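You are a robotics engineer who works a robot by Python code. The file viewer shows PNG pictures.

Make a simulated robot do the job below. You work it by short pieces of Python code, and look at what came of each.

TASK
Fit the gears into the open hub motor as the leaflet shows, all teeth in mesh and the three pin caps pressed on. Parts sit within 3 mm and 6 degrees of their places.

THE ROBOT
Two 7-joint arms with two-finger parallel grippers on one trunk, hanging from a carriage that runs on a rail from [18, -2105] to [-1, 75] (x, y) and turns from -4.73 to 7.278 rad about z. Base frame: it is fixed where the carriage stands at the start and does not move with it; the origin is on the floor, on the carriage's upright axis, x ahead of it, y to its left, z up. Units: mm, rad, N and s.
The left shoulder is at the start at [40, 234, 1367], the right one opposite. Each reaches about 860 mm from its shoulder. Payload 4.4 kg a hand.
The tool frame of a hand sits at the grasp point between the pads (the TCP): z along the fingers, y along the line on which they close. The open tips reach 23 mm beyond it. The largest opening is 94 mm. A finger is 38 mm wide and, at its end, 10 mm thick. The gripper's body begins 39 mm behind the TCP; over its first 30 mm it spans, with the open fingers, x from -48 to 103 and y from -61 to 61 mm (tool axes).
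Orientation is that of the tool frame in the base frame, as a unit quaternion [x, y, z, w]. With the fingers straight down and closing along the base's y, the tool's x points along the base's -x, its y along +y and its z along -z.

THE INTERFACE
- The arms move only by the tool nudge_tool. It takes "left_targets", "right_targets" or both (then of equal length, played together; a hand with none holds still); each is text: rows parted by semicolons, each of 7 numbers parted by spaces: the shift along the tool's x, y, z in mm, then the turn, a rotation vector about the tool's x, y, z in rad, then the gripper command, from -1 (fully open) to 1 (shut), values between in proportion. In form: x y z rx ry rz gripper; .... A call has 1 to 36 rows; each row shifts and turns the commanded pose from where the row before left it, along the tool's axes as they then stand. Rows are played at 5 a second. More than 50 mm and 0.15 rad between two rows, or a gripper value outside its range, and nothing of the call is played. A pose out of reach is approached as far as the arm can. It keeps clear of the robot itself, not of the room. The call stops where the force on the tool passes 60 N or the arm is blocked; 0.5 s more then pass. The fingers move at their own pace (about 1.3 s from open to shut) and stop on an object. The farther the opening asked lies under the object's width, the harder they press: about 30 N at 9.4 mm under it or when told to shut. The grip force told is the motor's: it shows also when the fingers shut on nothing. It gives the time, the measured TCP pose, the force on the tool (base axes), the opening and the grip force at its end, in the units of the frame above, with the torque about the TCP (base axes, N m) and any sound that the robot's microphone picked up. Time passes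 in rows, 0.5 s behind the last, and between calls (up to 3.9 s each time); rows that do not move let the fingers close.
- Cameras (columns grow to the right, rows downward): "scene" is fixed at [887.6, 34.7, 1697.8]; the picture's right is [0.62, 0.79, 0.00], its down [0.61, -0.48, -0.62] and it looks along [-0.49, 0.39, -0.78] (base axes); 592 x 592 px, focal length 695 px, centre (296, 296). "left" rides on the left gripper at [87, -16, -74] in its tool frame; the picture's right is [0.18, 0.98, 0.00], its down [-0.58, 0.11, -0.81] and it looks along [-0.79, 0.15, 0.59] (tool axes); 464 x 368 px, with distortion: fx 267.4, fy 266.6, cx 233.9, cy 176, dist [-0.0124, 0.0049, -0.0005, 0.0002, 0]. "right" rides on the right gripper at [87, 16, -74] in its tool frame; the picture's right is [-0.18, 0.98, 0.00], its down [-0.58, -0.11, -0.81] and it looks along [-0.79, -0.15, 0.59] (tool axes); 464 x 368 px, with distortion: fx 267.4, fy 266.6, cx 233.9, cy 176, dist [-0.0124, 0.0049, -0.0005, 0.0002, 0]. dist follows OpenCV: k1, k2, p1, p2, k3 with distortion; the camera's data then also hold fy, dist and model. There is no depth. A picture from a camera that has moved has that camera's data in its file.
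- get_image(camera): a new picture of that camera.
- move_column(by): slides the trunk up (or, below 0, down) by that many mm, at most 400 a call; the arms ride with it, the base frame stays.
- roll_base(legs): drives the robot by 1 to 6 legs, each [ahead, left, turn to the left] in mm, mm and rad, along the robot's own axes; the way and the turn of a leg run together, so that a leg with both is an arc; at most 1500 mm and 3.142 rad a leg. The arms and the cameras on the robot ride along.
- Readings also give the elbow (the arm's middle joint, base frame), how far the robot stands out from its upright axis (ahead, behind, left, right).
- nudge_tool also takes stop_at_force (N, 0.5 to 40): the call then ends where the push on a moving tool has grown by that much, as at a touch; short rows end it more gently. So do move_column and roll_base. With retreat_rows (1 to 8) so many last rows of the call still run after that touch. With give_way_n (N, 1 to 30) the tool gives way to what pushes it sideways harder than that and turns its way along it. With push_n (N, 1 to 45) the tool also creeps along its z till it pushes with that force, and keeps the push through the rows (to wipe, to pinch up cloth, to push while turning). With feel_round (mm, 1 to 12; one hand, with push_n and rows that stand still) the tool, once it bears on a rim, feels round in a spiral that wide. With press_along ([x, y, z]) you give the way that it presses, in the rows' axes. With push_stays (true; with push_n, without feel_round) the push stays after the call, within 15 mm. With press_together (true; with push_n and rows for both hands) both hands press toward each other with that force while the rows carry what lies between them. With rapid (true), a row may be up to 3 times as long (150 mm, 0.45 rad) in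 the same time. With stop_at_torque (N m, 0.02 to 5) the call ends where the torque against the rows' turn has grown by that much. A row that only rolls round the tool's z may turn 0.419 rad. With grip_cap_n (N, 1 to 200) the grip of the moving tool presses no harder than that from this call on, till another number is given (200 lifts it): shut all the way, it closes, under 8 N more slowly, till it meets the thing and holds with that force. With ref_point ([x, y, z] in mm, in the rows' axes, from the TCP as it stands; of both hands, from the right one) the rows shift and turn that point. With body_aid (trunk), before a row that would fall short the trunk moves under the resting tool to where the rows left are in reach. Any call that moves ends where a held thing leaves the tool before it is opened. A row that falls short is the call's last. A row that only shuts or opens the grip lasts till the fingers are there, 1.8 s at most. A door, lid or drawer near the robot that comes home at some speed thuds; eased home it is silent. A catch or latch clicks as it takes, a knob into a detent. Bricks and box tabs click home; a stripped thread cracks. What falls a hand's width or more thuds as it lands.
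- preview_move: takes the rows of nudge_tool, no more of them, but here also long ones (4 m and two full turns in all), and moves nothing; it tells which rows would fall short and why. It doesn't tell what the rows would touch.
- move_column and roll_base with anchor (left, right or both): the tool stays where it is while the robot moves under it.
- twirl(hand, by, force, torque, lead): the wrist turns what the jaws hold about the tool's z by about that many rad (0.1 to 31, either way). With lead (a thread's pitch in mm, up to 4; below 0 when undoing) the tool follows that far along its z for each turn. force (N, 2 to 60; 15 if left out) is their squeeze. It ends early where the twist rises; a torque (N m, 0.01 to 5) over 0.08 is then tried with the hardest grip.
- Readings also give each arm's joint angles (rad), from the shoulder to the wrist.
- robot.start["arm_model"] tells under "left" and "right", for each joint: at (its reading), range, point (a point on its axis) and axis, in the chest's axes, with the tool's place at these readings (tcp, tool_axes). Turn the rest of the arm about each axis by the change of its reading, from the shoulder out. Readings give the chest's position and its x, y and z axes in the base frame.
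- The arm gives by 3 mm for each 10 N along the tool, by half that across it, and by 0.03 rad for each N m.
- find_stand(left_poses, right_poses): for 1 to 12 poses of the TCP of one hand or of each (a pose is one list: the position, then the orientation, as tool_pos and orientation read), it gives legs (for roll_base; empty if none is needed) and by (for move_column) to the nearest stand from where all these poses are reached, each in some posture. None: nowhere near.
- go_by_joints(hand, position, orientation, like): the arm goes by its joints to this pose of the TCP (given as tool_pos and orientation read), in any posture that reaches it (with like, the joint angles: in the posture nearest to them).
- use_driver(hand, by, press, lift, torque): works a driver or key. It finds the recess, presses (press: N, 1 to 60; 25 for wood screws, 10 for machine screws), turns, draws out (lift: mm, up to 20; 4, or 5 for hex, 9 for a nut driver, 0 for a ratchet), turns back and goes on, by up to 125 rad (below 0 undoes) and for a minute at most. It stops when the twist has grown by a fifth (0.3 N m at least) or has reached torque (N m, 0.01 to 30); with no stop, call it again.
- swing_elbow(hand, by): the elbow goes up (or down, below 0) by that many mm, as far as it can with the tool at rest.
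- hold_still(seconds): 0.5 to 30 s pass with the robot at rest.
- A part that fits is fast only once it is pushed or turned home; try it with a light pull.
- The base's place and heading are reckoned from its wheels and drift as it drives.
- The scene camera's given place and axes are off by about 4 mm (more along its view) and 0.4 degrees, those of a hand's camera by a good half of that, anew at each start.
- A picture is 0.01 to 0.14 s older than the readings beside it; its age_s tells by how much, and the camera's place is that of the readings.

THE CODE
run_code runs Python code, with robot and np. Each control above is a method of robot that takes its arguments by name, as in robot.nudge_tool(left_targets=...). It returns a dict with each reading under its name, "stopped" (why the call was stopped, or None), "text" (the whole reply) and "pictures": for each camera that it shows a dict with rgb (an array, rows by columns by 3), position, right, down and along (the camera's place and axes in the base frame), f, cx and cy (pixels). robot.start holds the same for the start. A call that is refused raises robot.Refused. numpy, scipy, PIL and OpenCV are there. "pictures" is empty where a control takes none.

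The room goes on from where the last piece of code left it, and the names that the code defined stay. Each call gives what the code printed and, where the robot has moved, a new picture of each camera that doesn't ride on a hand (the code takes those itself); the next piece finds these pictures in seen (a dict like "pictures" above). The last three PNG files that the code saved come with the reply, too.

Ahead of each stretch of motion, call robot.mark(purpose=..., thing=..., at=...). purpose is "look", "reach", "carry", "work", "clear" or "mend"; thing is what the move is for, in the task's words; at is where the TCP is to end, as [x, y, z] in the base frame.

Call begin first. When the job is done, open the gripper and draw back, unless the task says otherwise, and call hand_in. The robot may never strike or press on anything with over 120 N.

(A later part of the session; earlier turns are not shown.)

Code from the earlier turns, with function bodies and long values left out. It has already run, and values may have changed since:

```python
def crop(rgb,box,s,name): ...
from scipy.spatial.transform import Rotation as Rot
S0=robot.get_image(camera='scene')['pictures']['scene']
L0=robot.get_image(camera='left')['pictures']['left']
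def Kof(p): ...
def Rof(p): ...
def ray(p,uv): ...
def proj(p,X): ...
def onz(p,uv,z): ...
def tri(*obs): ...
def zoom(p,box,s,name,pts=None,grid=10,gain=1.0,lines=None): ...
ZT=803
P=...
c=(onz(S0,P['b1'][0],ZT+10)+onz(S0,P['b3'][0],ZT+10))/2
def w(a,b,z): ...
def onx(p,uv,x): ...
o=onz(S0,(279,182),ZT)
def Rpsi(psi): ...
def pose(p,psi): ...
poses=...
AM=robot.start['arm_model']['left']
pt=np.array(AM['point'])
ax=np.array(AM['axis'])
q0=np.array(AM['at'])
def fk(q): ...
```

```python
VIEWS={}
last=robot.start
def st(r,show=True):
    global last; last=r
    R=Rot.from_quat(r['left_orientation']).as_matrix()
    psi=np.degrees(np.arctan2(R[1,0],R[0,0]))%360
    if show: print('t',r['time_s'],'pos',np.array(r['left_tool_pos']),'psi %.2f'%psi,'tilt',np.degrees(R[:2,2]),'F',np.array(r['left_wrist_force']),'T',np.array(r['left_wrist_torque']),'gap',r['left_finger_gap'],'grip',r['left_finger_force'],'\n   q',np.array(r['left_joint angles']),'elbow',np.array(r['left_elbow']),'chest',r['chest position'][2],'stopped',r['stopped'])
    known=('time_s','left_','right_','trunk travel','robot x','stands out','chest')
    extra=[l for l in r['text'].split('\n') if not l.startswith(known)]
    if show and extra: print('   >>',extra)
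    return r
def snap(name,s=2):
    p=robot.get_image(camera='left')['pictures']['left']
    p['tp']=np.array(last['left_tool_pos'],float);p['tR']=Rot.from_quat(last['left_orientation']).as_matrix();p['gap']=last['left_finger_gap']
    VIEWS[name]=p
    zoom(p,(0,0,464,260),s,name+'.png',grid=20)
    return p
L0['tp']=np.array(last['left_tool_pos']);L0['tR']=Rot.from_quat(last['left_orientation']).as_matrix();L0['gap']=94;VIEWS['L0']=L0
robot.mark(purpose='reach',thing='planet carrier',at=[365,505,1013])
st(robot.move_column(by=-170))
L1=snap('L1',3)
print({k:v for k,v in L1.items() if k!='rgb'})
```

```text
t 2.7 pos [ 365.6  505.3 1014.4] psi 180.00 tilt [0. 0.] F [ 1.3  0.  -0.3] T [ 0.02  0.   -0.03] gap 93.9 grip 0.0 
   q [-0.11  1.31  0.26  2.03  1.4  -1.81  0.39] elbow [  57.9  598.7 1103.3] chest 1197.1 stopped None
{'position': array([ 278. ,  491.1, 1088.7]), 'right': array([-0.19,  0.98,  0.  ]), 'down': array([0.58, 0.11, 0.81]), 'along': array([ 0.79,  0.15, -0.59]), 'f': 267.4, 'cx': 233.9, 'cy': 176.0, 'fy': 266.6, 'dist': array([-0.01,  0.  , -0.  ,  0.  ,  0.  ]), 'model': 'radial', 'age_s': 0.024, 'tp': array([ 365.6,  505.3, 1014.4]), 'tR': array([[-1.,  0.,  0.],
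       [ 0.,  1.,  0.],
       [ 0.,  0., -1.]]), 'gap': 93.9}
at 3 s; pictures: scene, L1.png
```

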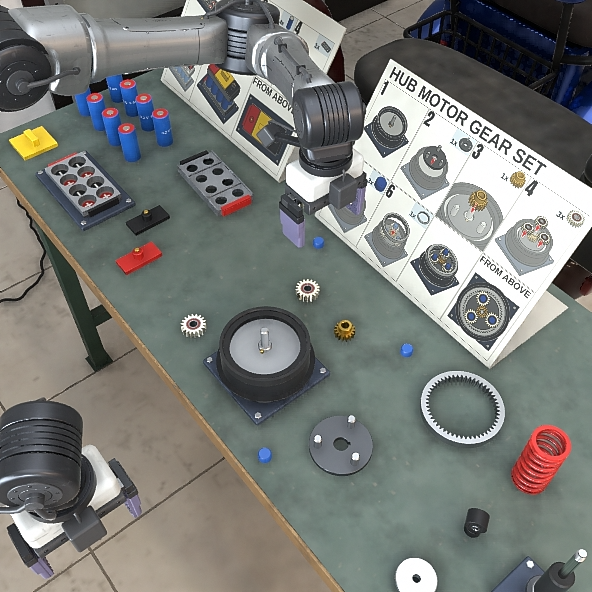

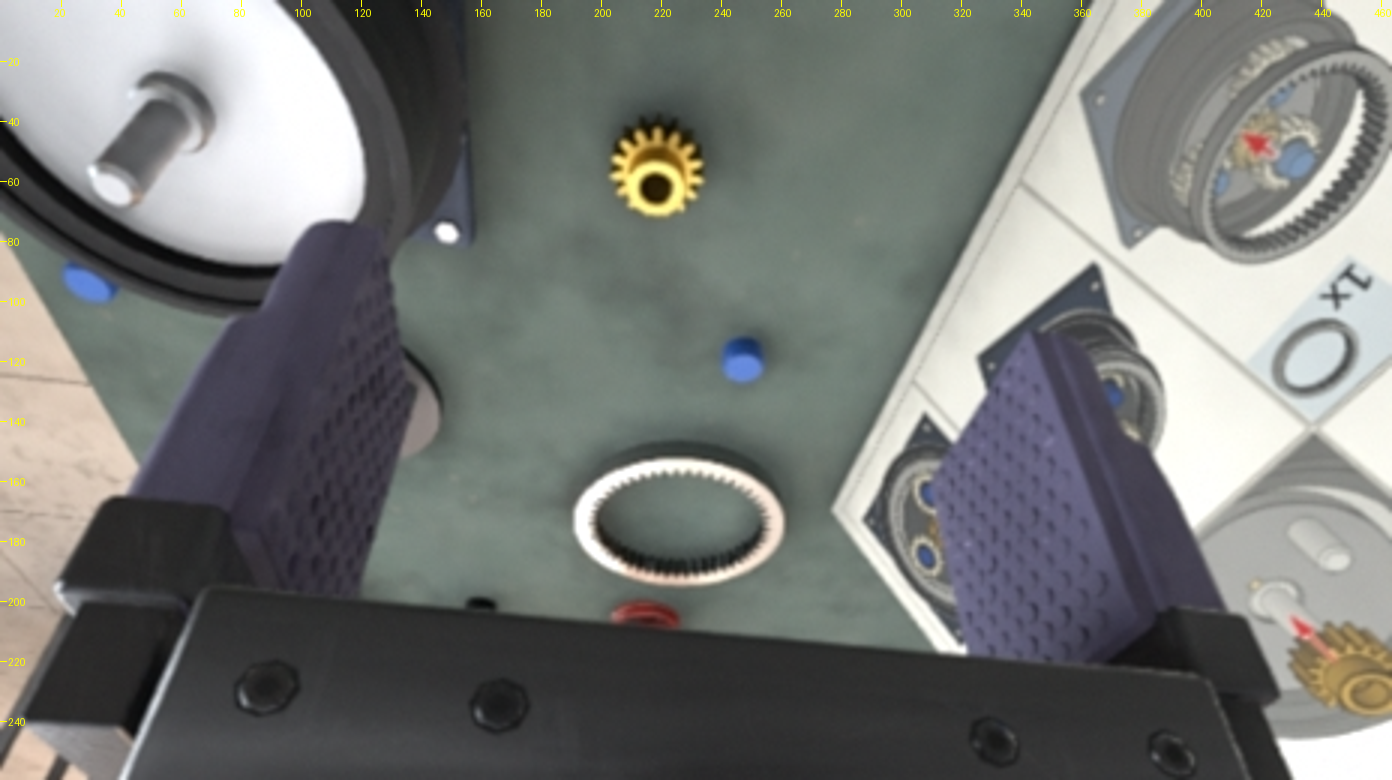

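```python
zoom(L1,(198,34,240,76),22,'a.png',grid=5)
zoom(L1,(20,15,80,75),16,'b.png',grid=5)
print(tri((L0,(169.2,13.8)),(L1,(148.3,77.2))),tri((L0,(244,57)),(L1,(247,121.8))),tri((L0,(269,106.5)),(L1,(277,169.5))),tri((L0,(76.7,30)),(L1,(29.3,94.3))))
S1=seen['scene']
zoom(S1,(260,140,380,260),8,'c.png')
```

```text
(array([477.09, 426.07, 809.35]), [0.39, 0.39]) (array([525.67, 555.82, 807.38]), [0.68, 0.68]) (array([623.32, 631.17, 806.77]), [0.86, 0.86]) (array([530.1 , 277.06, 808.16]), [0.22, 0.22])
at 3 s; pictures: a.png, b.png, c.png
```

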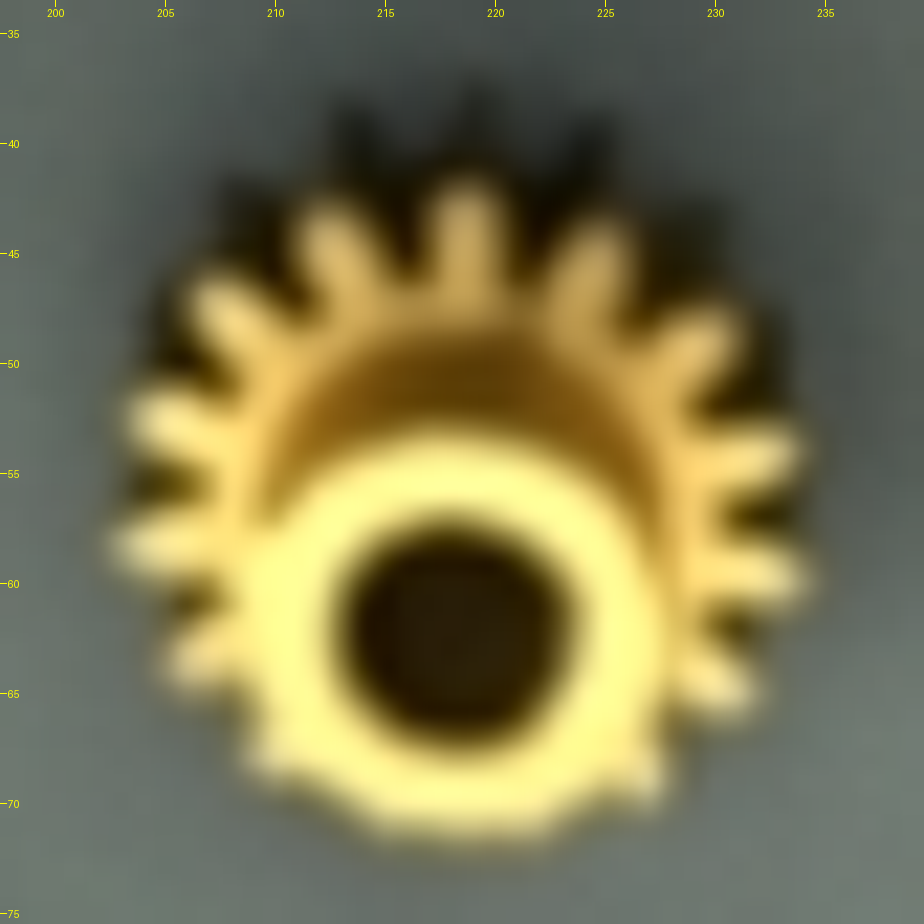

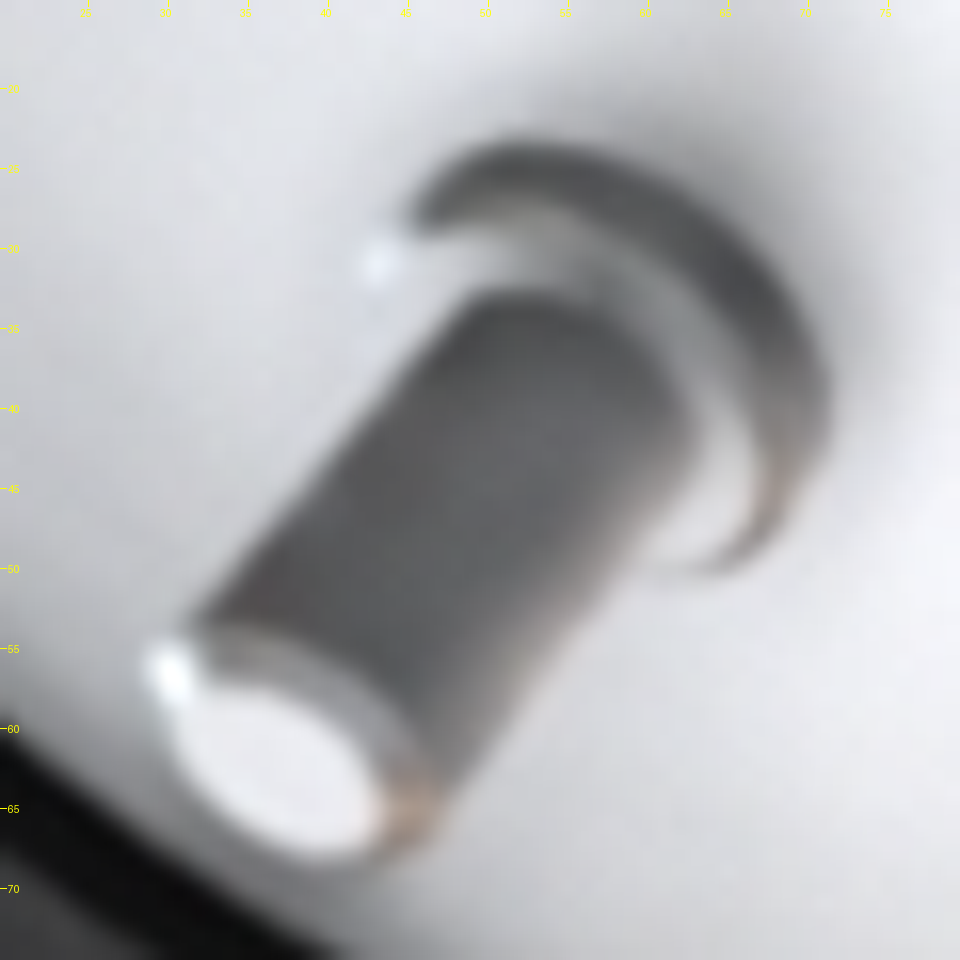

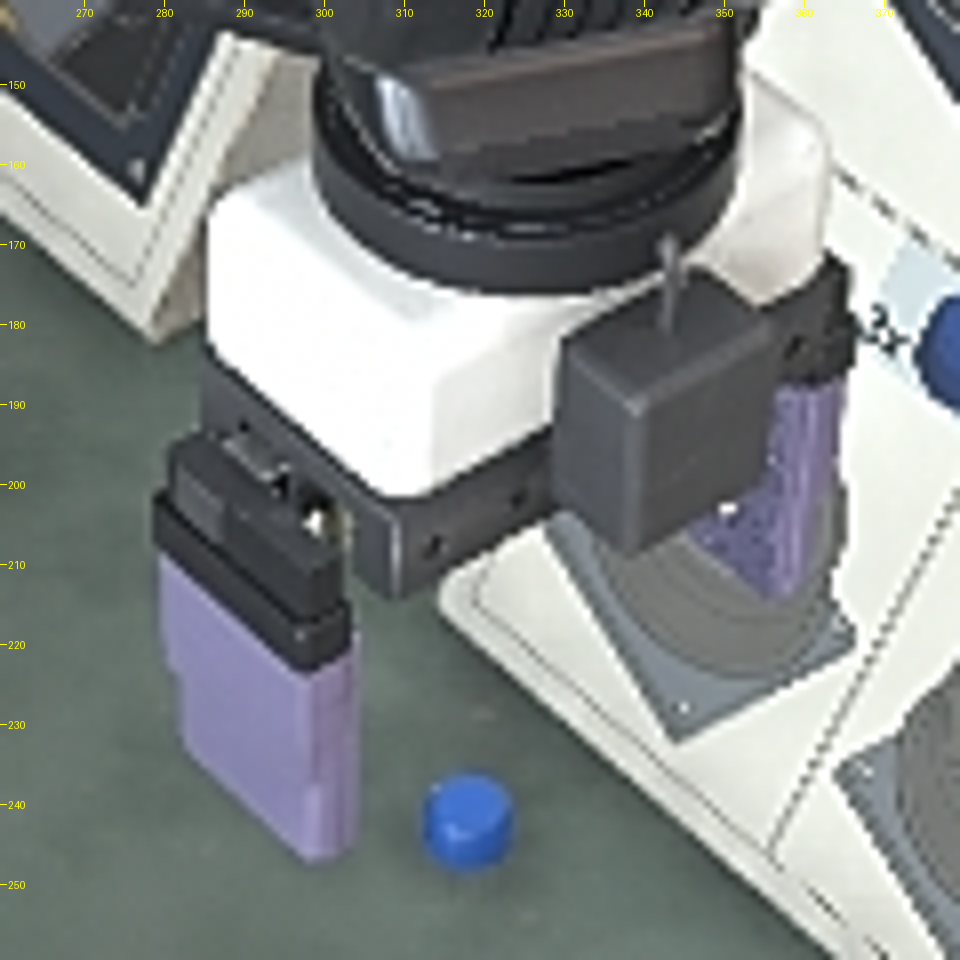

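```python
from scipy.spatial.transform import Slerp
from scipy.interpolate import PchipInterpolator
GRIP=-1.0
def g_of(gap): return float(np.clip(1-2*gap/94.0,-1,1))
def cur():
    return np.array(last['left_tool_pos'],float),Rot.from_quat(last['left_orientation']).as_matrix()
PSI=180.0
def curpsi():
    R=cur()[1]; a=np.degrees(np.arctan2(R[1,0],R[0,0])); return a+360*np.round((PSI-a)/360)
def rows_from(poses,start=None):
    p,R=cur() if start is None else start; out=[]
    for p2,R2,g in poses:
        d=R.T@(np.array(p2)-p); w=Rot.from_matrix(R.T@R2).as_rotvec()
        out.append('%.3f %.3f %.3f %.5f %.5f %.5f %.4f'%(*d,*w,g)); p,R=np.array(p2,float),R2
    return '; '.join(out)
def path(wps,psi=None,gap=None,v=40,wmax=0.135,blend=35,turn=(0,1),gspan=(0,1),Rend=None,ramp=2):
    """rounded polyline from the present pose through wps; yaw and fingers change on the way"""
    p0,R0_=cur(); ps0=curpsi(); psi=ps0 if psi is None else psi
    W=[p0]+[np.array(w,float) for w in wps]; pts=[W[0]]
    for i in range(1,len(W)-1):
        a,b,c=W[i-1],W[i],W[i+1]; l1=np.linalg.norm(b-a);l2=np.linalg.norm(c-b)
        s=b+(a-b)/l1*min(blend,l1*.5); e=b+(c-b)/l2*min(blend,l2*.5)
        for t in np.linspace(0,1,12): pts.append((1-t)**2*s+2*t*(1-t)*b+t*t*e)
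    pts.append(W[-1]); pts=np.array(pts)
    s=np.r_[0,np.cumsum(np.linalg.norm(np.diff(pts,axis=0),axis=1)+1e-9)]; Ltot=s[-1]
    need=max(Ltot/v,abs(np.radians(psi-ps0))/wmax/(turn[1]-turn[0]))
    n=1
    while True:
        k=np.arange(n); wt=np.minimum(1,np.minimum(k+1,n-k)/(ramp+1.))
        if wt.sum()>=need: break
        n+=1
    u=np.cumsum(wt)/wt.sum()
    g1=GRIP if gap is None else g_of(gap)
    E0=Rot.from_matrix(Rpsi(ps0).T@R0_).as_rotvec(); E1=np.zeros(3) if Rend is None else np.array(Rend)
    out=[]
    for x in u:
        p=np.array([np.interp(x*Ltot,s,pts[:,j]) for j in range(3)])
        f=np.clip((x-turn[0])/(turn[1]-turn[0]),0,1); h=np.clip((x-gspan[0])/(gspan[1]-gspan[0]),0,1)
        out.append((p,Rpsi(ps0+(psi-ps0)*f)@Rot.from_rotvec(E0*(1-x)+E1*x).as_matrix(),GRIP+(g1-GRIP)*h))
    return out,psi
def play(pp,show=True,**kw):
    global GRIP,PSI
    poses,psi=pp
    r=robot.nudge_tool(left_targets=rows_from(poses),**kw); GRIP=poses[-1][2]; PSI=psi
    return st(r,show)
def prev(pp): print(len(pp[0]),'rows;',robot.preview_move(left_targets=rows_from(pp[0]))['text'])
cc=onz(L0,(138.2,68.2),805);print(cc)
g=cc[:2]+16.5*np.array([np.cos(np.radians(174.6)),np.sin(np.radians(174.6))])
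pp=path([[g[0]-25,g[1]+18,930],[g[0],g[1],880]],psi=174.6)
prev(pp)
```

```text
[584.35 368.26 805.  ]
10 rows; every row is in reach
at 3 s; pictures: scene
```

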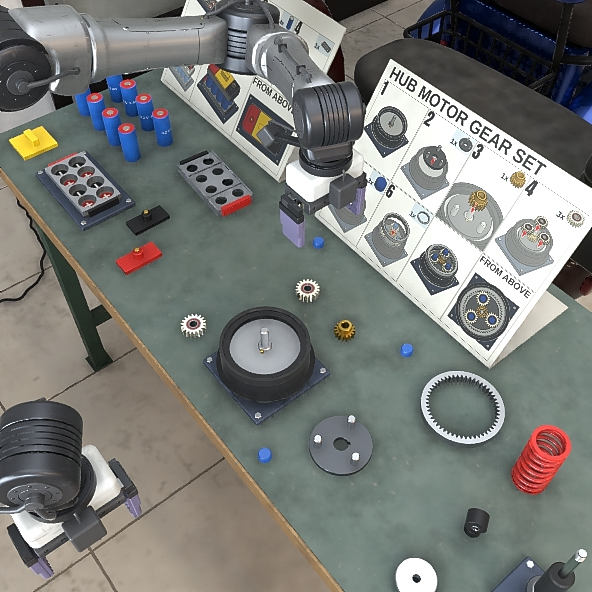

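```python
def circ(c,r,z,a0=0,a1=360,n=90):
    a=np.radians(np.linspace(a0,a1,n)); return np.c_[c[0]+r*np.cos(a),c[1]+r*np.sin(a),np.full(n,float(z))]
for z in [850,855,860,865]: print(z,onz(L1,(56.5,37),z),onz(S0,(264.3,346),z))
for z in [890,895,900,905]: print(z,onz(L1,(37,62.6),z),onz(S0,(263.7,329.8),z))
h=[415,361]
zoom(L1,(0,0,170,120),6,'a.png',lines=[proj(L1,circ(h,52,858)),proj(L1,circ(h,66,868)),proj(L1,circ(h,5,898))],gain=1.5)
```

```text
850 [421.72 358.49 850.  ] [400.57 357.86 850.  ]
855 [418.71 361.27 855.  ] [403.44 355.95 855.  ]
860 [415.7  364.05 860.  ] [406.32 354.05 860.  ]
865 [412.69 366.82 865.  ] [409.19 352.14 865.  ]
890 [422.37 358.46 890.  ] [400.46 358.64 890.  ]
895 [418.74 361.8  895.  ] [403.48 356.64 895.  ]
900 [415.1  365.14 900.  ] [406.49 354.63 900.  ]
905 [411.47 368.48 905.  ] [409.51 352.63 905.  ]
at 3 s; pictures: a.png
```

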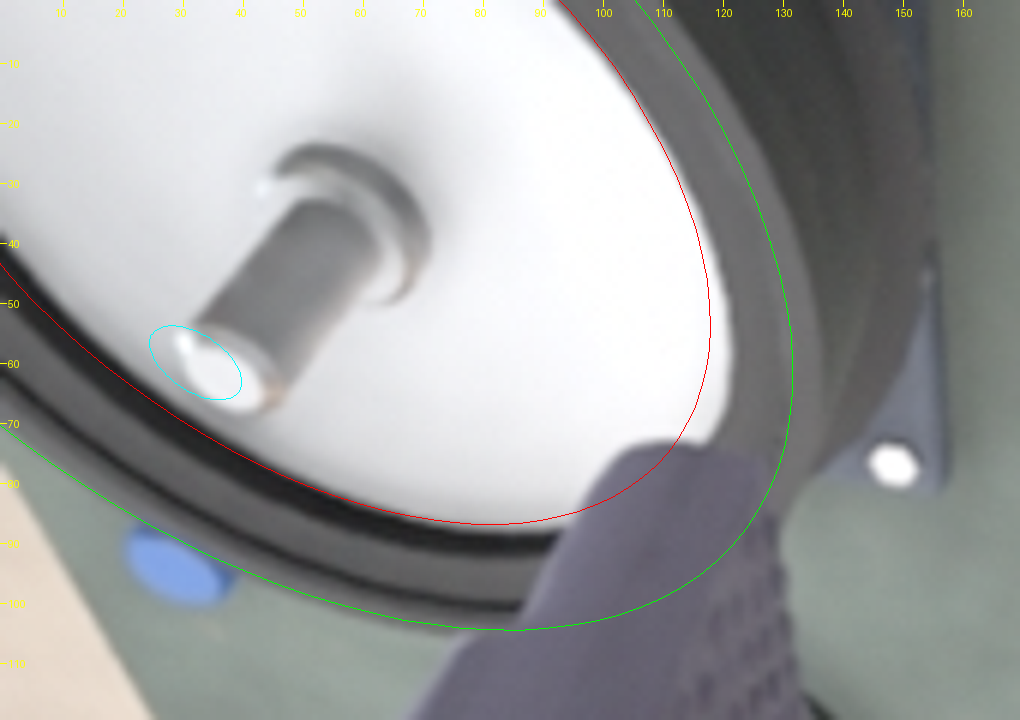

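```python
CT=L0['tR'].T@(L0['position']-L0['tp']); CR=Rof(L0)@L0['tR']
print(CT,L1['tR'].T@(L1['position']-L1['tp']))
def vcam(tp,psi):
    R=Rpsi(psi); M=CR@R.T
    d=dict(L0); d.update(position=np.array(tp)+R@CT,right=M[0],down=M[1],along=M[2]); return d
def uv(a): return np.array([np.cos(np.radians(a)),np.sin(np.radians(a))])
g=cc[:2]+16.5*uv(294.6);print(g)
for z in [870,900,930,960]:
    print(z,proj(vcam([*g,z],294.6),[[415,364,860],[415,364,899],[*cc],[437,499,822]]).round().tolist())
pp=path([[g[0]-15,g[1]+10,945],[g[0],g[1],885]],psi=294.6,wmax=0.145)
prev(pp)
```

```text
[ 87.  -14.2 -73.9] [ 87.6 -14.2 -74.3]
[591.22 353.26]
870 [[406.0, 239.0], [427.0, 292.0], [226.0, 96.0], [268.0, 242.0]]
900 [[393.0, 206.0], [410.0, 250.0], [227.0, 69.0], [266.0, 219.0]]
930 [[381.0, 178.0], [397.0, 216.0], [227.0, 46.0], [265.0, 198.0]]
960 [[371.0, 153.0], [385.0, 186.0], [228.0, 28.0], [263.0, 179.0]]
16 rows; every row is in reach
at 3 s; pictures: scene
```

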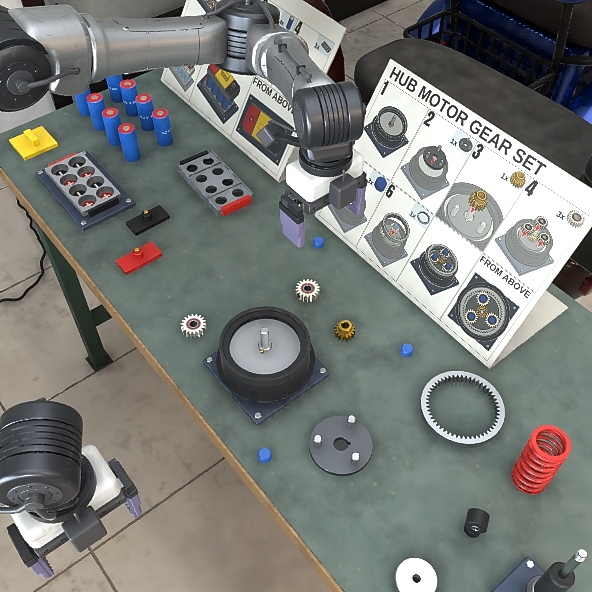

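```python
robot.mark(purpose='reach',thing='planet carrier',at=[591,353,830])
play(pp)
L2=snap('L2',3)
print(L2['tR'].T@(L2['position']-L2['tp']))
```

```text
t 6.3 pos [591.7 354.5 882.2] psi 294.91 tilt [-0.09 -0.35] F [-0.6  0.8  0.2] T [-0.01  0.    0.02] gap 93.9 grip 0.2 
   q [ 0.85  0.69 -0.76  1.36  0.98 -1.72  2.4 ] elbow [ 283.1  458.2 1014.5] chest 1196.5 stopped None
   >> ["left joints allow a turn about the tool's z of: [5.411, -0.873]"]
[ 85.96 -15.2  -75.04]
at 6 s; pictures: scene, L2.png
```

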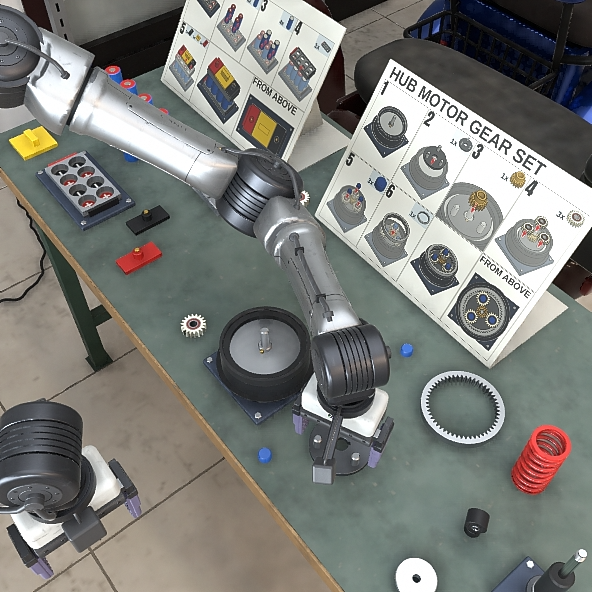

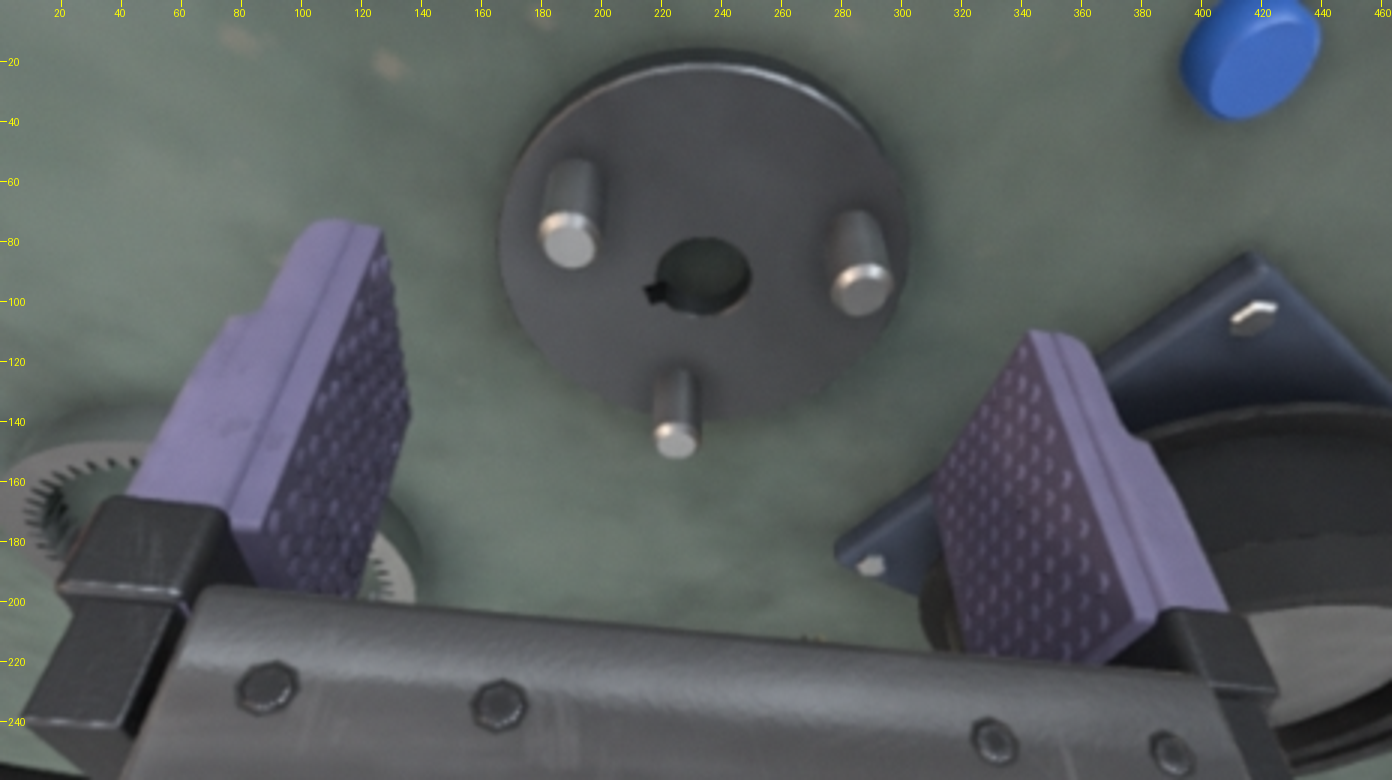

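```python
np.set_printoptions(precision=4,suppress=True)
r=robot.get_image(camera='left');print(r['text'],r['taken'])
q_=r['pictures']['left']
for v in (L0,L1,L2,q_): print(v['position'],v['right'],v['down'],v['along'])
for v in (L0,L1,L2): print(Rof(v)@v['tR'])
print(last['text'])
np.set_printoptions(precision=2,suppress=True)
print(fk(np.array(last['left_joint angles']))[0]+last['chest position'])
zoom(L2,(160,10,310,160),7,'a.png',gain=1.4)
zoom(L2,(70,65,150,185),8,'b.png',gain=1.2)
zoom(L2,(270,75,440,225),6,'c.png',gain=1.2)
```

```text
taken 
[ 278.2  490.7 1257.1] [-0.1848  0.9827 -0.0006] [0.5821 0.11   0.8056] [ 0.7918  0.1486 -0.5924]
[ 278.   491.1 1088.7] [-0.1853  0.9827  0.0005] [0.5816 0.1093 0.8062] [ 0.7921  0.1497 -0.5918]
[641.8 283.4 957.6] [-0.8154 -0.5789  0.0031] [-0.3419  0.486   0.8043] [-0.4671  0.6547 -0.5942]
[641.8 283.4 957.6] [-0.8154 -0.5789  0.0031] [-0.3419  0.486   0.8043] [-0.4671  0.6547 -0.5942]
[[ 0.1848  0.9828  0.0006]
 [-0.5821  0.11   -0.8056]
 [-0.7918  0.1486  0.5924]]
[[ 0.1853  0.9827 -0.0005]
 [-0.5816  0.1093 -0.8061]
 [-0.7921  0.1497  0.5918]]
[[ 0.1816  0.9834  0.0017]
 [-0.5808  0.1087 -0.8067]
 [-0.7935  0.1456  0.5909]]
time_s: 6.3
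left_tool_pos: [591.7, 354.5, 882.2]
left_orientation: [0.843, -0.538, 0.001, 0.003]
left_wrist_force: [-0.6, 0.8, 0.2]
left_wrist_torque: [-0.01, 0.0, 0.02]
left_finger_gap: 93.9
left_finger_force: 0.2
left_joint angles: [0.85, 0.691, -0.756, 1.36, 0.983, -1.716, 2.4]
left_elbow: [283.1, 458.2, 1014.5]
right_tool_pos: [539.5, 31.3, 972.4]
right_orientation: [0.0, 1.0, 0.0, -0.001]
right_wrist_force: [0.1, 0.6, 0.0]
right_wrist_torque: [0.02, -0.05, 0.02]
right_finger_gap: 94.1
right_finger_force: 0.1
right_joint angles: [1.012, 0.026, -0.922, 1.436, 0.857, -2.011, 1.052]
right_elbow: [367.0, -219.1, 1014.6]
left joints allow a turn about the tool's z of: [5.411, -0.873]
trunk travel left (down, up): [-334.0, 436.0]
robot x, y, heading: [-2.4, -0.4, 0.001]
stands out: [669.0, 94.0, 539.0, 306.0]
chest position: [-1.0, 0.2, 1196.5]
chest axes: [[1.0, 0.0, 0.0], [0.0, 1.0, -0.0001], [0.0, 0.0001, 1.0]]
[590.28 354.27 882.32]
at 6 s; pictures: a.png, b.png, c.png
```

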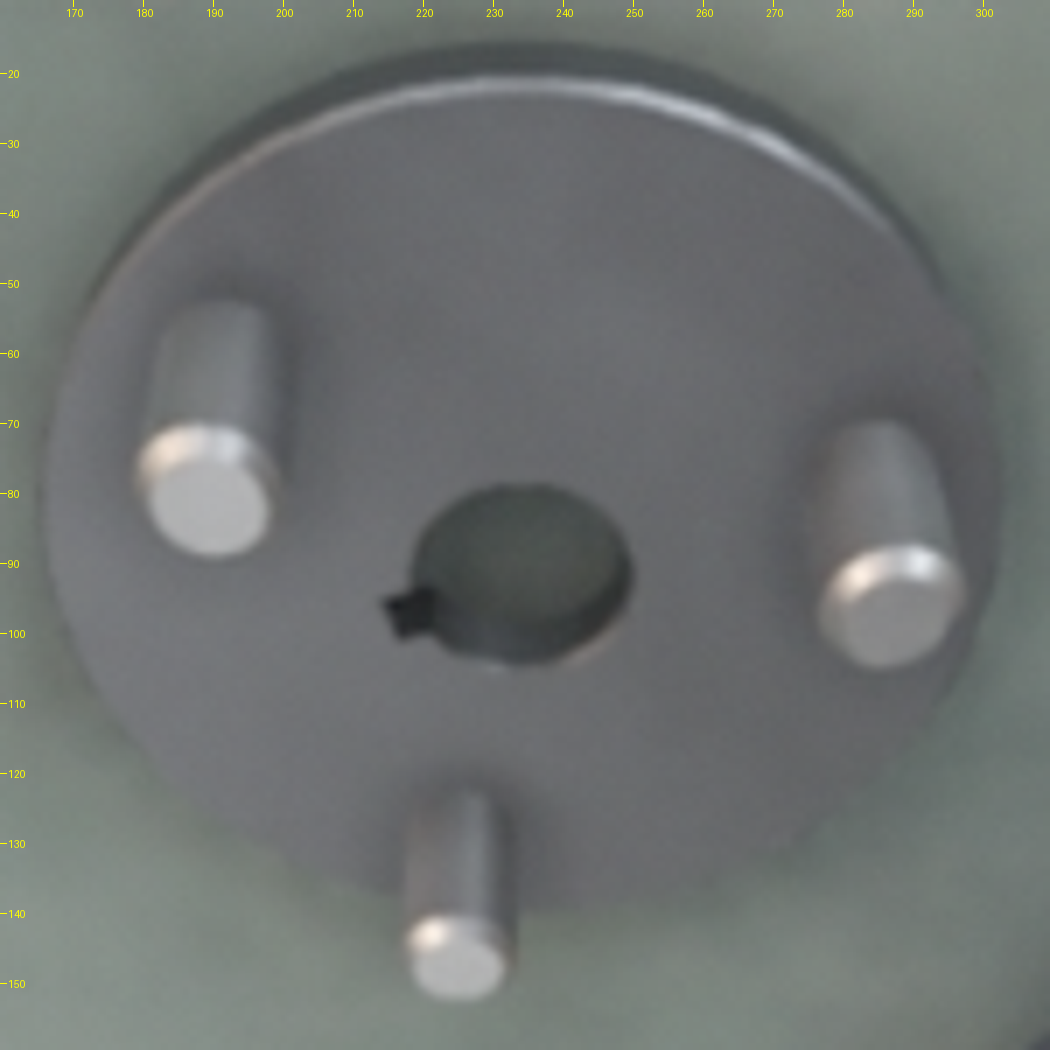

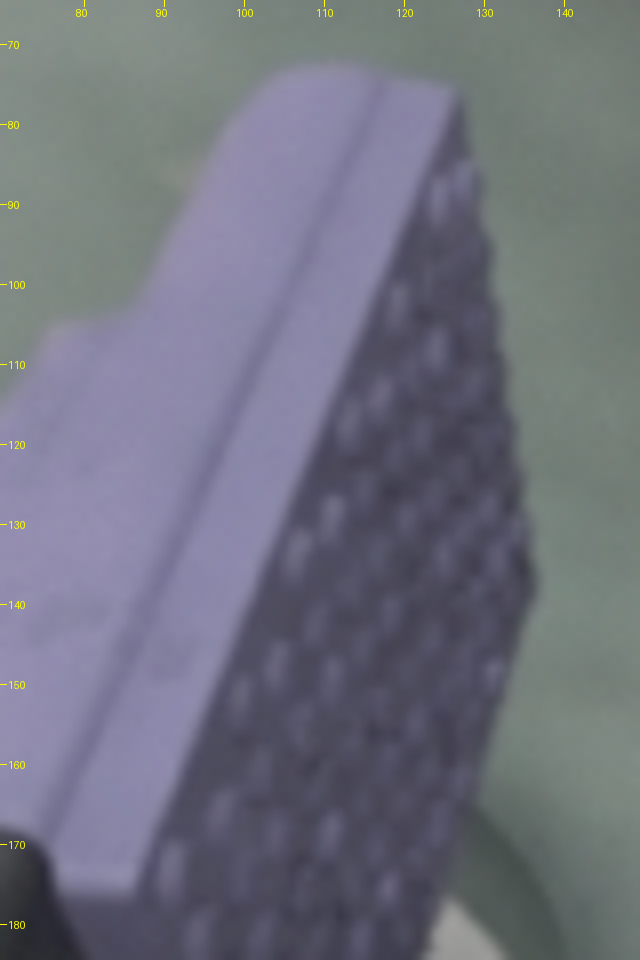

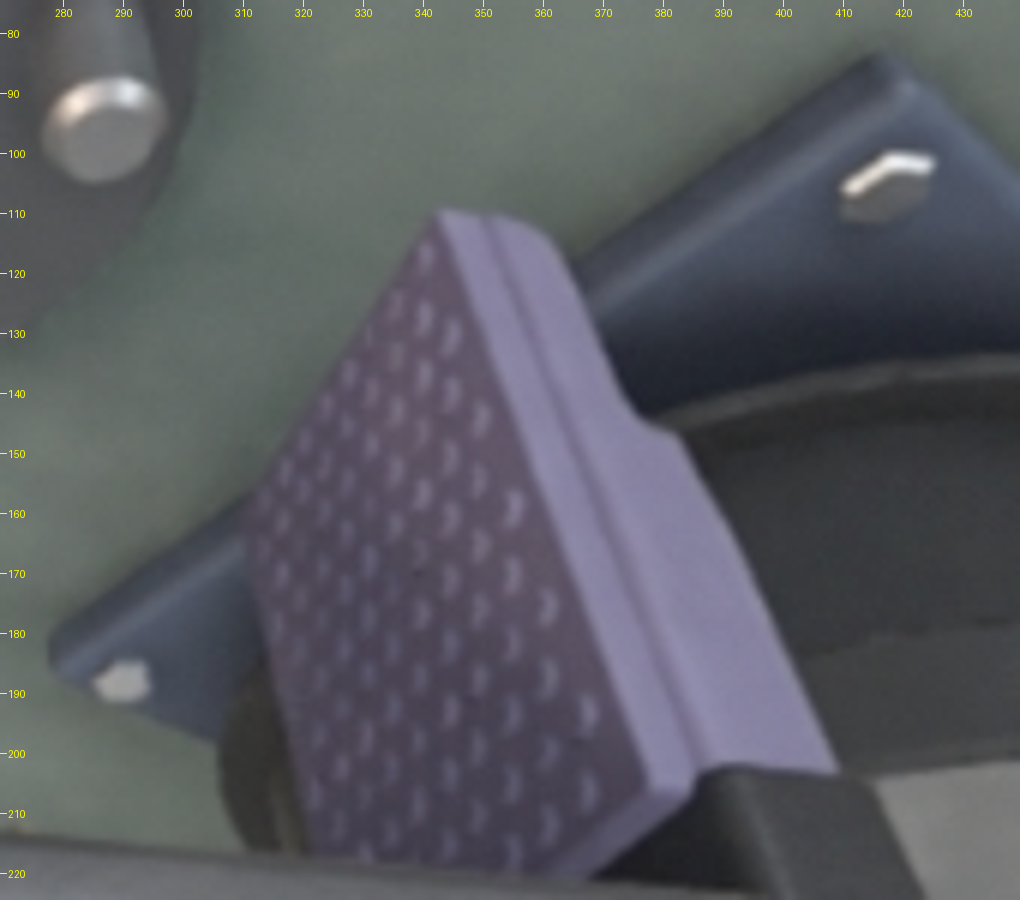

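```python
from scipy.optimize import least_squares
CT0=np.array([86.9,-15.2,-74.0])
CR0=Rot.from_matrix(np.array([Rof(v)@v['tR'] for v in (L0,L1,L2)])).mean().as_matrix()   # rows: camera axes in tool frame
def mkcam(base,pos,M):
    d=dict(base); d.update(position=np.array(pos),right=M[0],down=M[1],along=M[2]); return d
def toolcam(hc,base=L0): return mkcam(base,CT0+hc[:3],CR0@Rot.from_rotvec(hc[3:]).as_matrix().T)
def toolpose(v):
    R2=Rof(v).T@CR0; p2=v['position']-R2@CT0
    return (v['tp']+p2)/2,Rot.from_matrix(np.array([R2,v['tR']])).mean().as_matrix()
def worldcam(v,hc,dv=np.zeros(6)):
    p,R=toolpose(v); p=p+dv[:3]; R=Rot.from_rotvec(dv[3:]).as_matrix()@R
    t=toolcam(hc); d=mkcam(v,p+R@t['position'],Rof(t)@R.T); d['P']=p; d['R']=R; return d
def scenecam(sc_,base=S0): return mkcam(base,S0['position']+sc_[:3],Rof(S0)@Rot.from_rotvec(sc_[3:]).as_matrix().T)
FT=np.array([[127,75.7],[136.6,137.5],[342.6,109.3],[309.7,158.8],[86.2,175.5],[377.7,206.5]])
def ftips(w,hy,z,zt): return np.array([[w,-hy,z],[-w,-hy,z],[w,hy,z],[-w,hy,z],[w,-hy,zt],[w,hy,zt]])
print(proj(toolcam(np.zeros(6)),ftips(19,47,23,-23))-FT)
OBS={'cap1':{'S':(263.8,452.3),'L0':(76.7,30),'L1':(29.3,94.3),'L2':(418.5,20)},
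'cap2':{'S':(406.5,347.8),'L0':(244,57),'L1':(247,121.8)},
'b3':{'S':(322.3,369.4),'L0':(169.2,13.8),'L1':(148.3,77.2),'L2':(289.8,188.3)},
'b2':{'S':(257.4,414.3),'L2':(417,106.5)},
'pinA':{'S':(317,437.3),'L0':(119,62),'L2':(286.3,98.3)},
'pinB':{'S':(351,417.5),'L0':(152.8,70.3),'L2':(224.9,147.7)},
'pinC':{'S':(355,455),'L0':(136.2,89.3),'L2':(189.3,81.7)},
'hole':{'S':(340.2,443.2),'L0':(138.2,68.2),'L2':(234,92)},
'ring':{'S':(461.9,406),'L0':(227.2,110.3),'L1':(225.6,175)},
'leafc':{'S':(489,368),'L0':(269,106.5),'L1':(277,169.5)},
'sun':{'S':(344.5,324.5),'L1':(218,62.3)},
'shaft':{'S':(263.9,329.8),'L1':(37,62.6)}}
def bundle(OBS,verbose=True):
    names=list(OBS); vs=sorted({k for o in OBS.values() for k in o if k!='S'})
    X0=[tri(*[((S0 if k=='S' else VIEWS[k]),u) for k,u in OBS[n].items()])[0] for n in names]
    def un(x): return x[:6],x[6:12],x[12:16],x[16:16+6*len(vs)].reshape(-1,6),x[16+6*len(vs):].reshape(-1,3)
    def res(x,rep=False):
        hc,sc_,f,dv,X=un(x); r=[hc[:3]/2,hc[3:]/0.004,sc_[:3]/5,sc_[3:]/0.007,(f[:3]-[19,47,23])/0.5,(dv[:,:3]/0.5).ravel(),(dv[:,3:]/0.0015).ravel()]
        e=(proj(toolcam(hc),ftips(*f))-FT); r.append(e.ravel()/0.6)
        if rep: print('tips',e.round(1).tolist())
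        cams={k:worldcam(VIEWS[k],hc,dv[i]) for i,k in enumerate(vs)}; cams['S']=scenecam(sc_)
        for k,c in cams.items():
            idx=[i for i,n in enumerate(names) if k in OBS[n]]
            e=proj(c,X[idx])-np.array([OBS[names[i]][k] for i in idx]); r.append(e.ravel()/0.45)
            if rep: print(k,{names[i]:e[j].round(1).tolist() for j,i in enumerate(idx)})
        return np.concatenate(r)
    s=least_squares(res,np.r_[np.zeros(12),19,47,23,-23,np.zeros(6*len(vs)),np.ravel(X0)],x_scale='jac',loss='soft_l1')
    hc,sc_,f,dv,X=un(s.x); sd=np.sqrt(np.diag(np.linalg.inv(s.jac.T@s.jac)))
    if verbose:
        res(s.x,True); print('hc',hc[:3],np.degrees(hc[3:]),'sd',sd[:3],np.degrees(sd[3:6]),'sc',sc_[:3],np.degrees(sc_[3:]),'f',f)
        for k,d in zip(vs,dv): print(k,d[:3],np.degrees(d[3:]))
        for n,x in zip(names,X): print(n,x)
    return hc,sc_,dict(zip(vs,dv)),dict(zip(names,X))
HC,SC,DV,XP=bundle(OBS)
```

```text
[[ -2.42  -5.01]
 [ -1.7   -0.66]
 [ -0.76  -3.84]
 [ -1.74  -0.18]
 [  0.79 -16.65]
 [ -4.5  -15.79]]
tips [[0.2, -0.5], [-0.2, 0.0], [-0.3, 0.1], [0.1, 0.6], [-0.0, 0.5], [-0.0, -0.6]]
L0 {'cap1': [-0.2, -0.1], 'cap2': [0.0, -0.4], 'b3': [-0.0, -0.2], 'pinA': [0.3, 0.2], 'pinB': [0.2, 0.1], 'pinC': [0.1, -0.0], 'hole': [0.1, 0.1], 'ring': [-0.1, 0.6], 'leafc': [0.0, -0.0]}
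L1 {'cap1': [-0.0, -0.1], 'cap2': [-0.0, 0.2], 'b3': [-0.0, 0.1], 'ring': [0.2, -0.2], 'leafc': [-0.2, -0.1], 'sun': [-0.0, -0.0], 'shaft': [0.0, 0.0]}
L2 {'cap1': [0.0, 0.1], 'b3': [-0.1, 0.1], 'b2': [0.0, -0.1], 'pinA': [0.3, -0.1], 'pinB': [0.0, 0.0], 'pinC': [-0.1, -0.0], 'hole': [-0.1, -0.0]}
S {'cap1': [0.3, 0.8], 'cap2': [0.1, 0.0], 'b3': [0.0, 0.1], 'b2': [0.2, -0.2], 'pinA': [0.4, -0.2], 'pinB': [-0.2, 0.1], 'pinC': [-0.3, -0.1], 'hole': [-0.3, -0.0], 'ring': [-0.2, 0.0], 'leafc': [0.1, -0.1], 'sun': [0.1, -0.0], 'shaft': [-0.1, -0.0]}
hc [ 1.18 -1.35 -0.2 ] [-0.07  0.05 -0.11] sd [0.88 0.31 0.91] [0.1  0.14 0.12] sc [-0.07  2.8  -4.79] [ 0.56 -0.29 -0.08] f [ 18.23  47.35  22.98 -27.96]
L0 [-0.08  0.25  0.  ] [0.04 0.01 0.04]
L1 [ 0.08 -0.05 -0.02] [-0.01  0.   -0.  ]
L2 [-0.01 -0.22  0.05] [-0.    0.   -0.01]
cap1 [527.96 277.04 809.56]
cap2 [521.86 554.26 810.68]
b3 [473.75 425.74 812.98]
b2 [475.28 304.6  813.56]
pinA [561.42 343.64 828.62]
pinB [566.83 399.68 828.47]
pinC [612.7  366.68 828.5 ]
hole [580.49 369.41 809.02]
ring [645.29 545.16 812.73]
leafc [623.21 630.85 805.35]
sun [435.23 502.14 821.63]
shaft [413.75 364.1  900.74]
at 6 s; pictures: none, as the robot has not moved
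```

```python
SCAM=scenecam(SC)
_est={}
def snap(name,s=3,box=(0,0,464,240),gain=1.0):
    p=robot.get_image(camera='left')['pictures']['left']
    p['tp']=np.array(last['left_tool_pos'],float);p['tR']=Rot.from_quat(last['left_orientation']).as_matrix();p['gap']=last['left_finger_gap']
    VIEWS[name]=p; _est['t']=last['time_s']; _est['pose']=toolpose(p)
    print(name,'pose',_est['pose'][0],'psi %.2f'%curpsi(),'tilt',np.degrees(_est['pose'][1][:2,2]),'cam-in-tool',p['tR'].T@(p['position']-p['tp']))
    if s: zoom(p,box,s,name+'.png',grid=20,gain=gain)
    return p
def cur():
    if _est.get('t')==last['time_s']: return _est['pose']
    return np.array(last['left_tool_pos'],float),Rot.from_quat(last['left_orientation']).as_matrix()
_est.update(t=last['time_s'],pose=toolpose(L2))
def then_grip(pp,gap):
    poses,psi=pp; return poses+[(poses[-1][0],poses[-1][1],g_of(gap))],psi
robot.mark(purpose='reach',thing='planet carrier',at=[587,355,834])
play(then_grip(path([[587.1,355.2,855],[587.1,355.2,834]],psi=294.3,gap=80,v=16),0))
L3=snap('L3',gain=1.3)
```

```text
t 8.9 pos [586.  355.5 833.7] psi 294.08 tilt [0.09 0.35] F [-0.6 -0.4  0.9] T [ 0.01  0.01 -0.01] gap 68.5 grip 30.5 
   q [ 0.79  0.67 -0.77  1.31  0.94 -1.63  2.37] elbow [272.6 448.5 997.7] chest 1196.5 stopped None
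   >> ["left joints allow a turn about the tool's z of: [5.411, -1.745]"]
L3 pose [586.78 355.6  834.34] psi 294.17 tilt [0.01 0.34] cam-in-tool [ 87.35 -17.17 -75.17]
at 9 s; pictures: scene, L3.png
```

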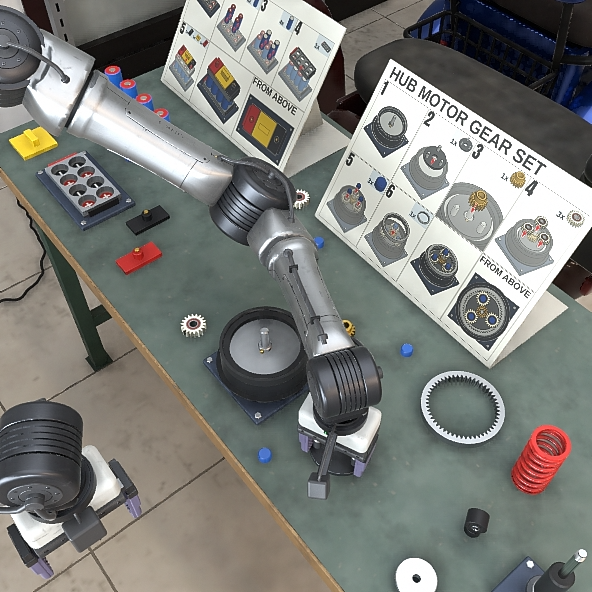

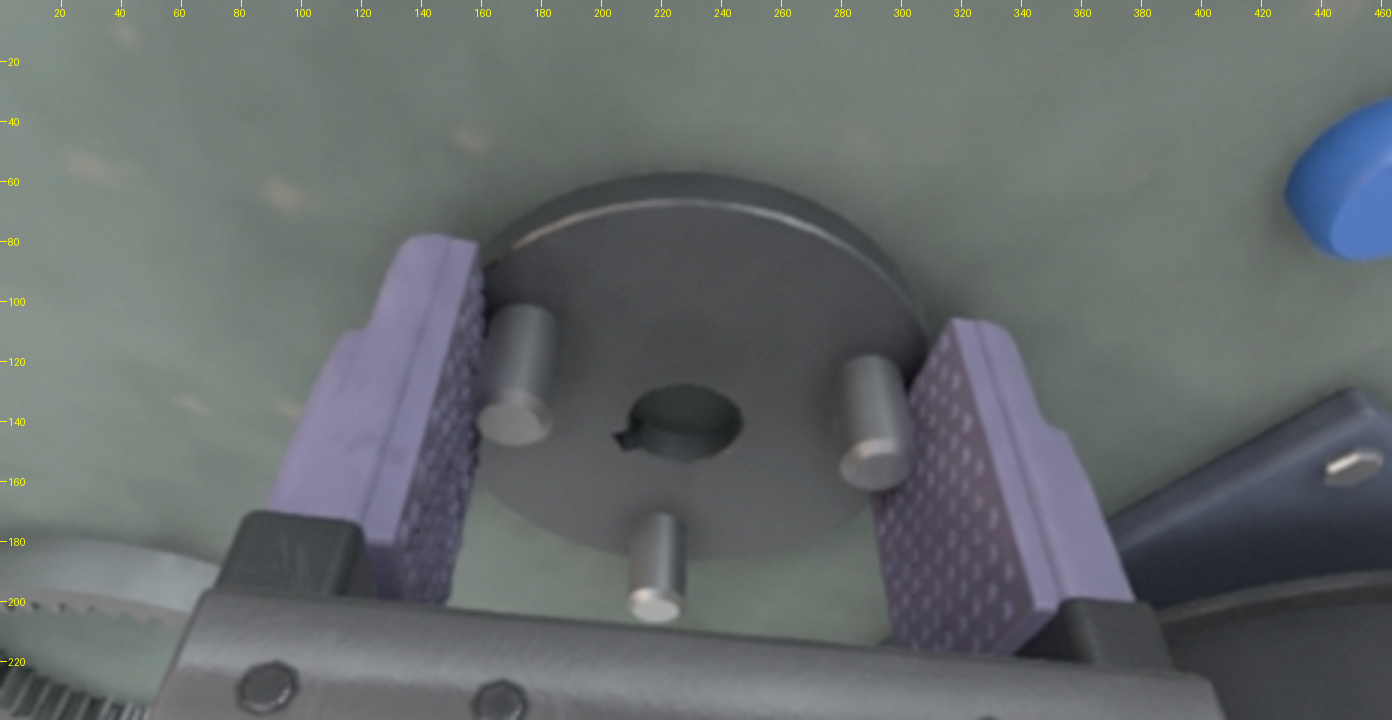

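```python
meas=cur
CMD=[meas()[0].copy(),meas()[1].copy()]
def meas():
    if _est.get('t')==last['time_s']: return _est['pose']
    return np.array(last['left_tool_pos'],float),Rot.from_quat(last['left_orientation']).as_matrix()
def cur(): return CMD[0],CMD[1]
def psi_of(R):
    a=np.degrees(np.arctan2(R[1,0],R[0,0])); return a+360*np.round((PSI-a)/360)
def play(pp,show=True,**kw):
    global GRIP,PSI
    poses,psi=pp
    r=robot.nudge_tool(left_targets=rows_from(poses),**kw); GRIP=poses[-1][2]; PSI=psi
    CMD[0],CMD[1]=np.array(poses[-1][0],float),poses[-1][1]
    st(r,show)
    if show: print('   cmd',CMD[0],'%.2f'%curpsi(),'meas-cmd',meas()[0]-CMD[0])
    return r
def snap(name,s=3,box=(0,0,464,240),gain=1.0):
    p=robot.get_image(camera='left')['pictures']['left']
    p['tp']=np.array(last['left_tool_pos'],float);p['tR']=Rot.from_quat(last['left_orientation']).as_matrix();p['gap']=last['left_finger_gap'];p['cmd']=(CMD[0].copy(),CMD[1].copy())
    VIEWS[name]=p; _est['t']=last['time_s']; _est['pose']=toolpose(p)
    print(name,'pose',_est['pose'][0],'psi %.2f'%psi_of(_est['pose'][1]),'tilt',np.degrees(_est['pose'][1][:2,2]),'cam-in-tool',p['tR'].T@(p['position']-p['tp']),'pose-cmd',_est['pose'][0]-CMD[0])
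    if s: zoom(p,box,s,name+'.png',grid=20,gain=gain)
    return p
robot.mark(purpose='carry',thing='planet carrier',at=[397,364,889])
pp=path([[586,355.5,925],[520,360,962],[423,364,965]],psi=180.7,turn=(0.05,1),wmax=0.145,blend=50)
prev(pp);play(pp)
L4=snap('L4',gain=1.1)
```

```text
17 rows; every row is in reach
t 12.7 pos [422.3 363.5 966.5] psi 180.57 tilt [-0.11 -0.  ] F [-0.8 -0.9 -5.2] T [-0.04  0.04  0.04] gap 68.5 grip 29.7 
   q [ 0.79  1.18 -0.84  2.08  1.33 -1.7   0.8 ] elbow [ 173.2  570.4 1097.4] chest 1194.9 stopped None
   >> ["left joints allow a turn about the tool's z of: [3.84, -2.269]"]
   cmd [423. 364. 965.] 180.70 meas-cmd [-0.7 -0.5  1.5]
L4 pose [421.78 363.46 966.9 ] psi 180.59 tilt [-0.13  0.  ] cam-in-tool [ 87.91 -15.32 -74.82] pose-cmd [-1.22 -0.54  1.9 ]
at 13 s; pictures: scene, L4.png
```

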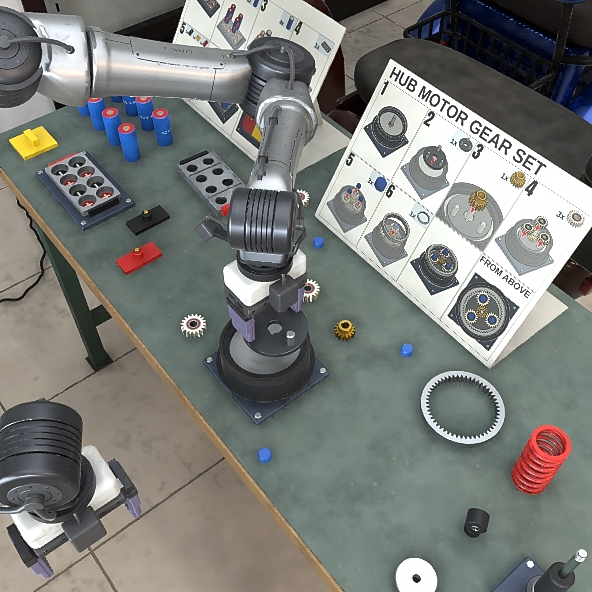

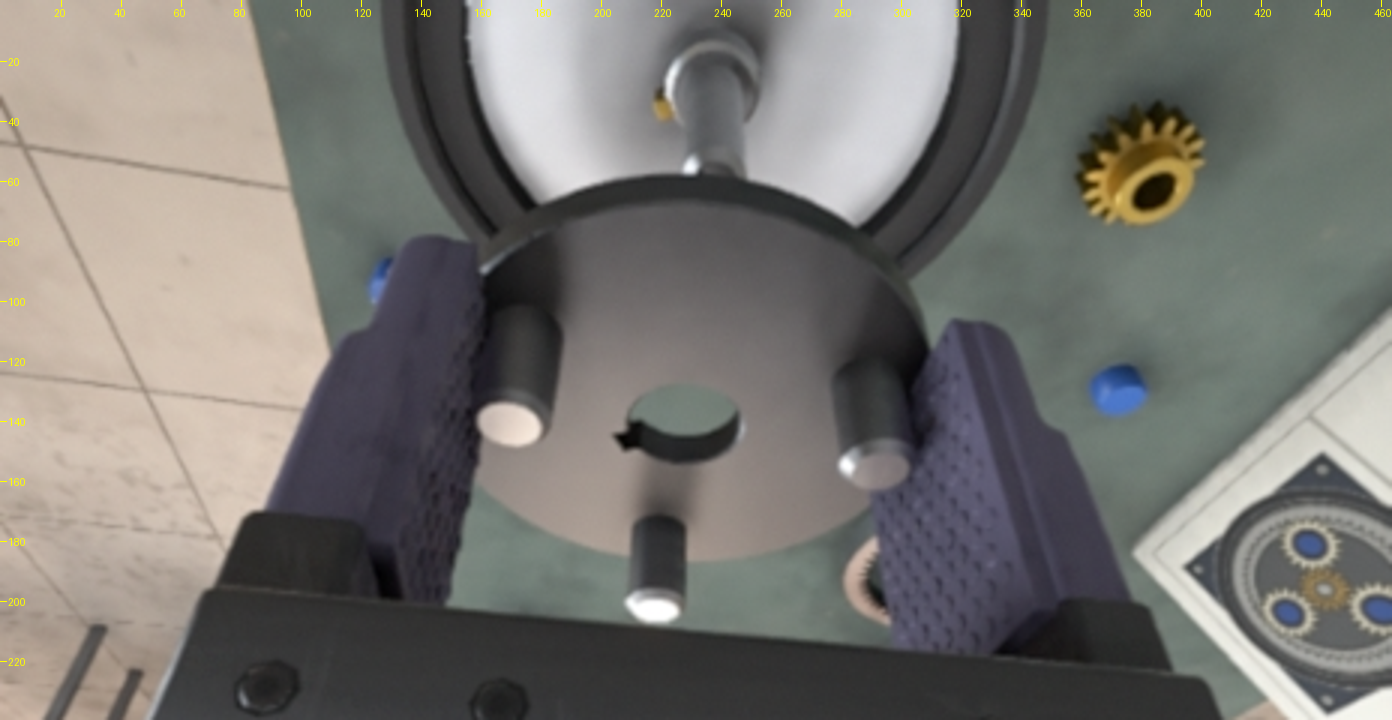

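```python
zoom(L4,(205,0,270,65),15,'a.png',grid=5)
zoom(L4,(150,95,315,215),7,'b.png',gain=1.2)
zoom(L4,(352,28,408,82),18,'c.png',grid=5,gain=1.4)
```

```text
at 13 s; pictures: a.png, b.png, c.png
```

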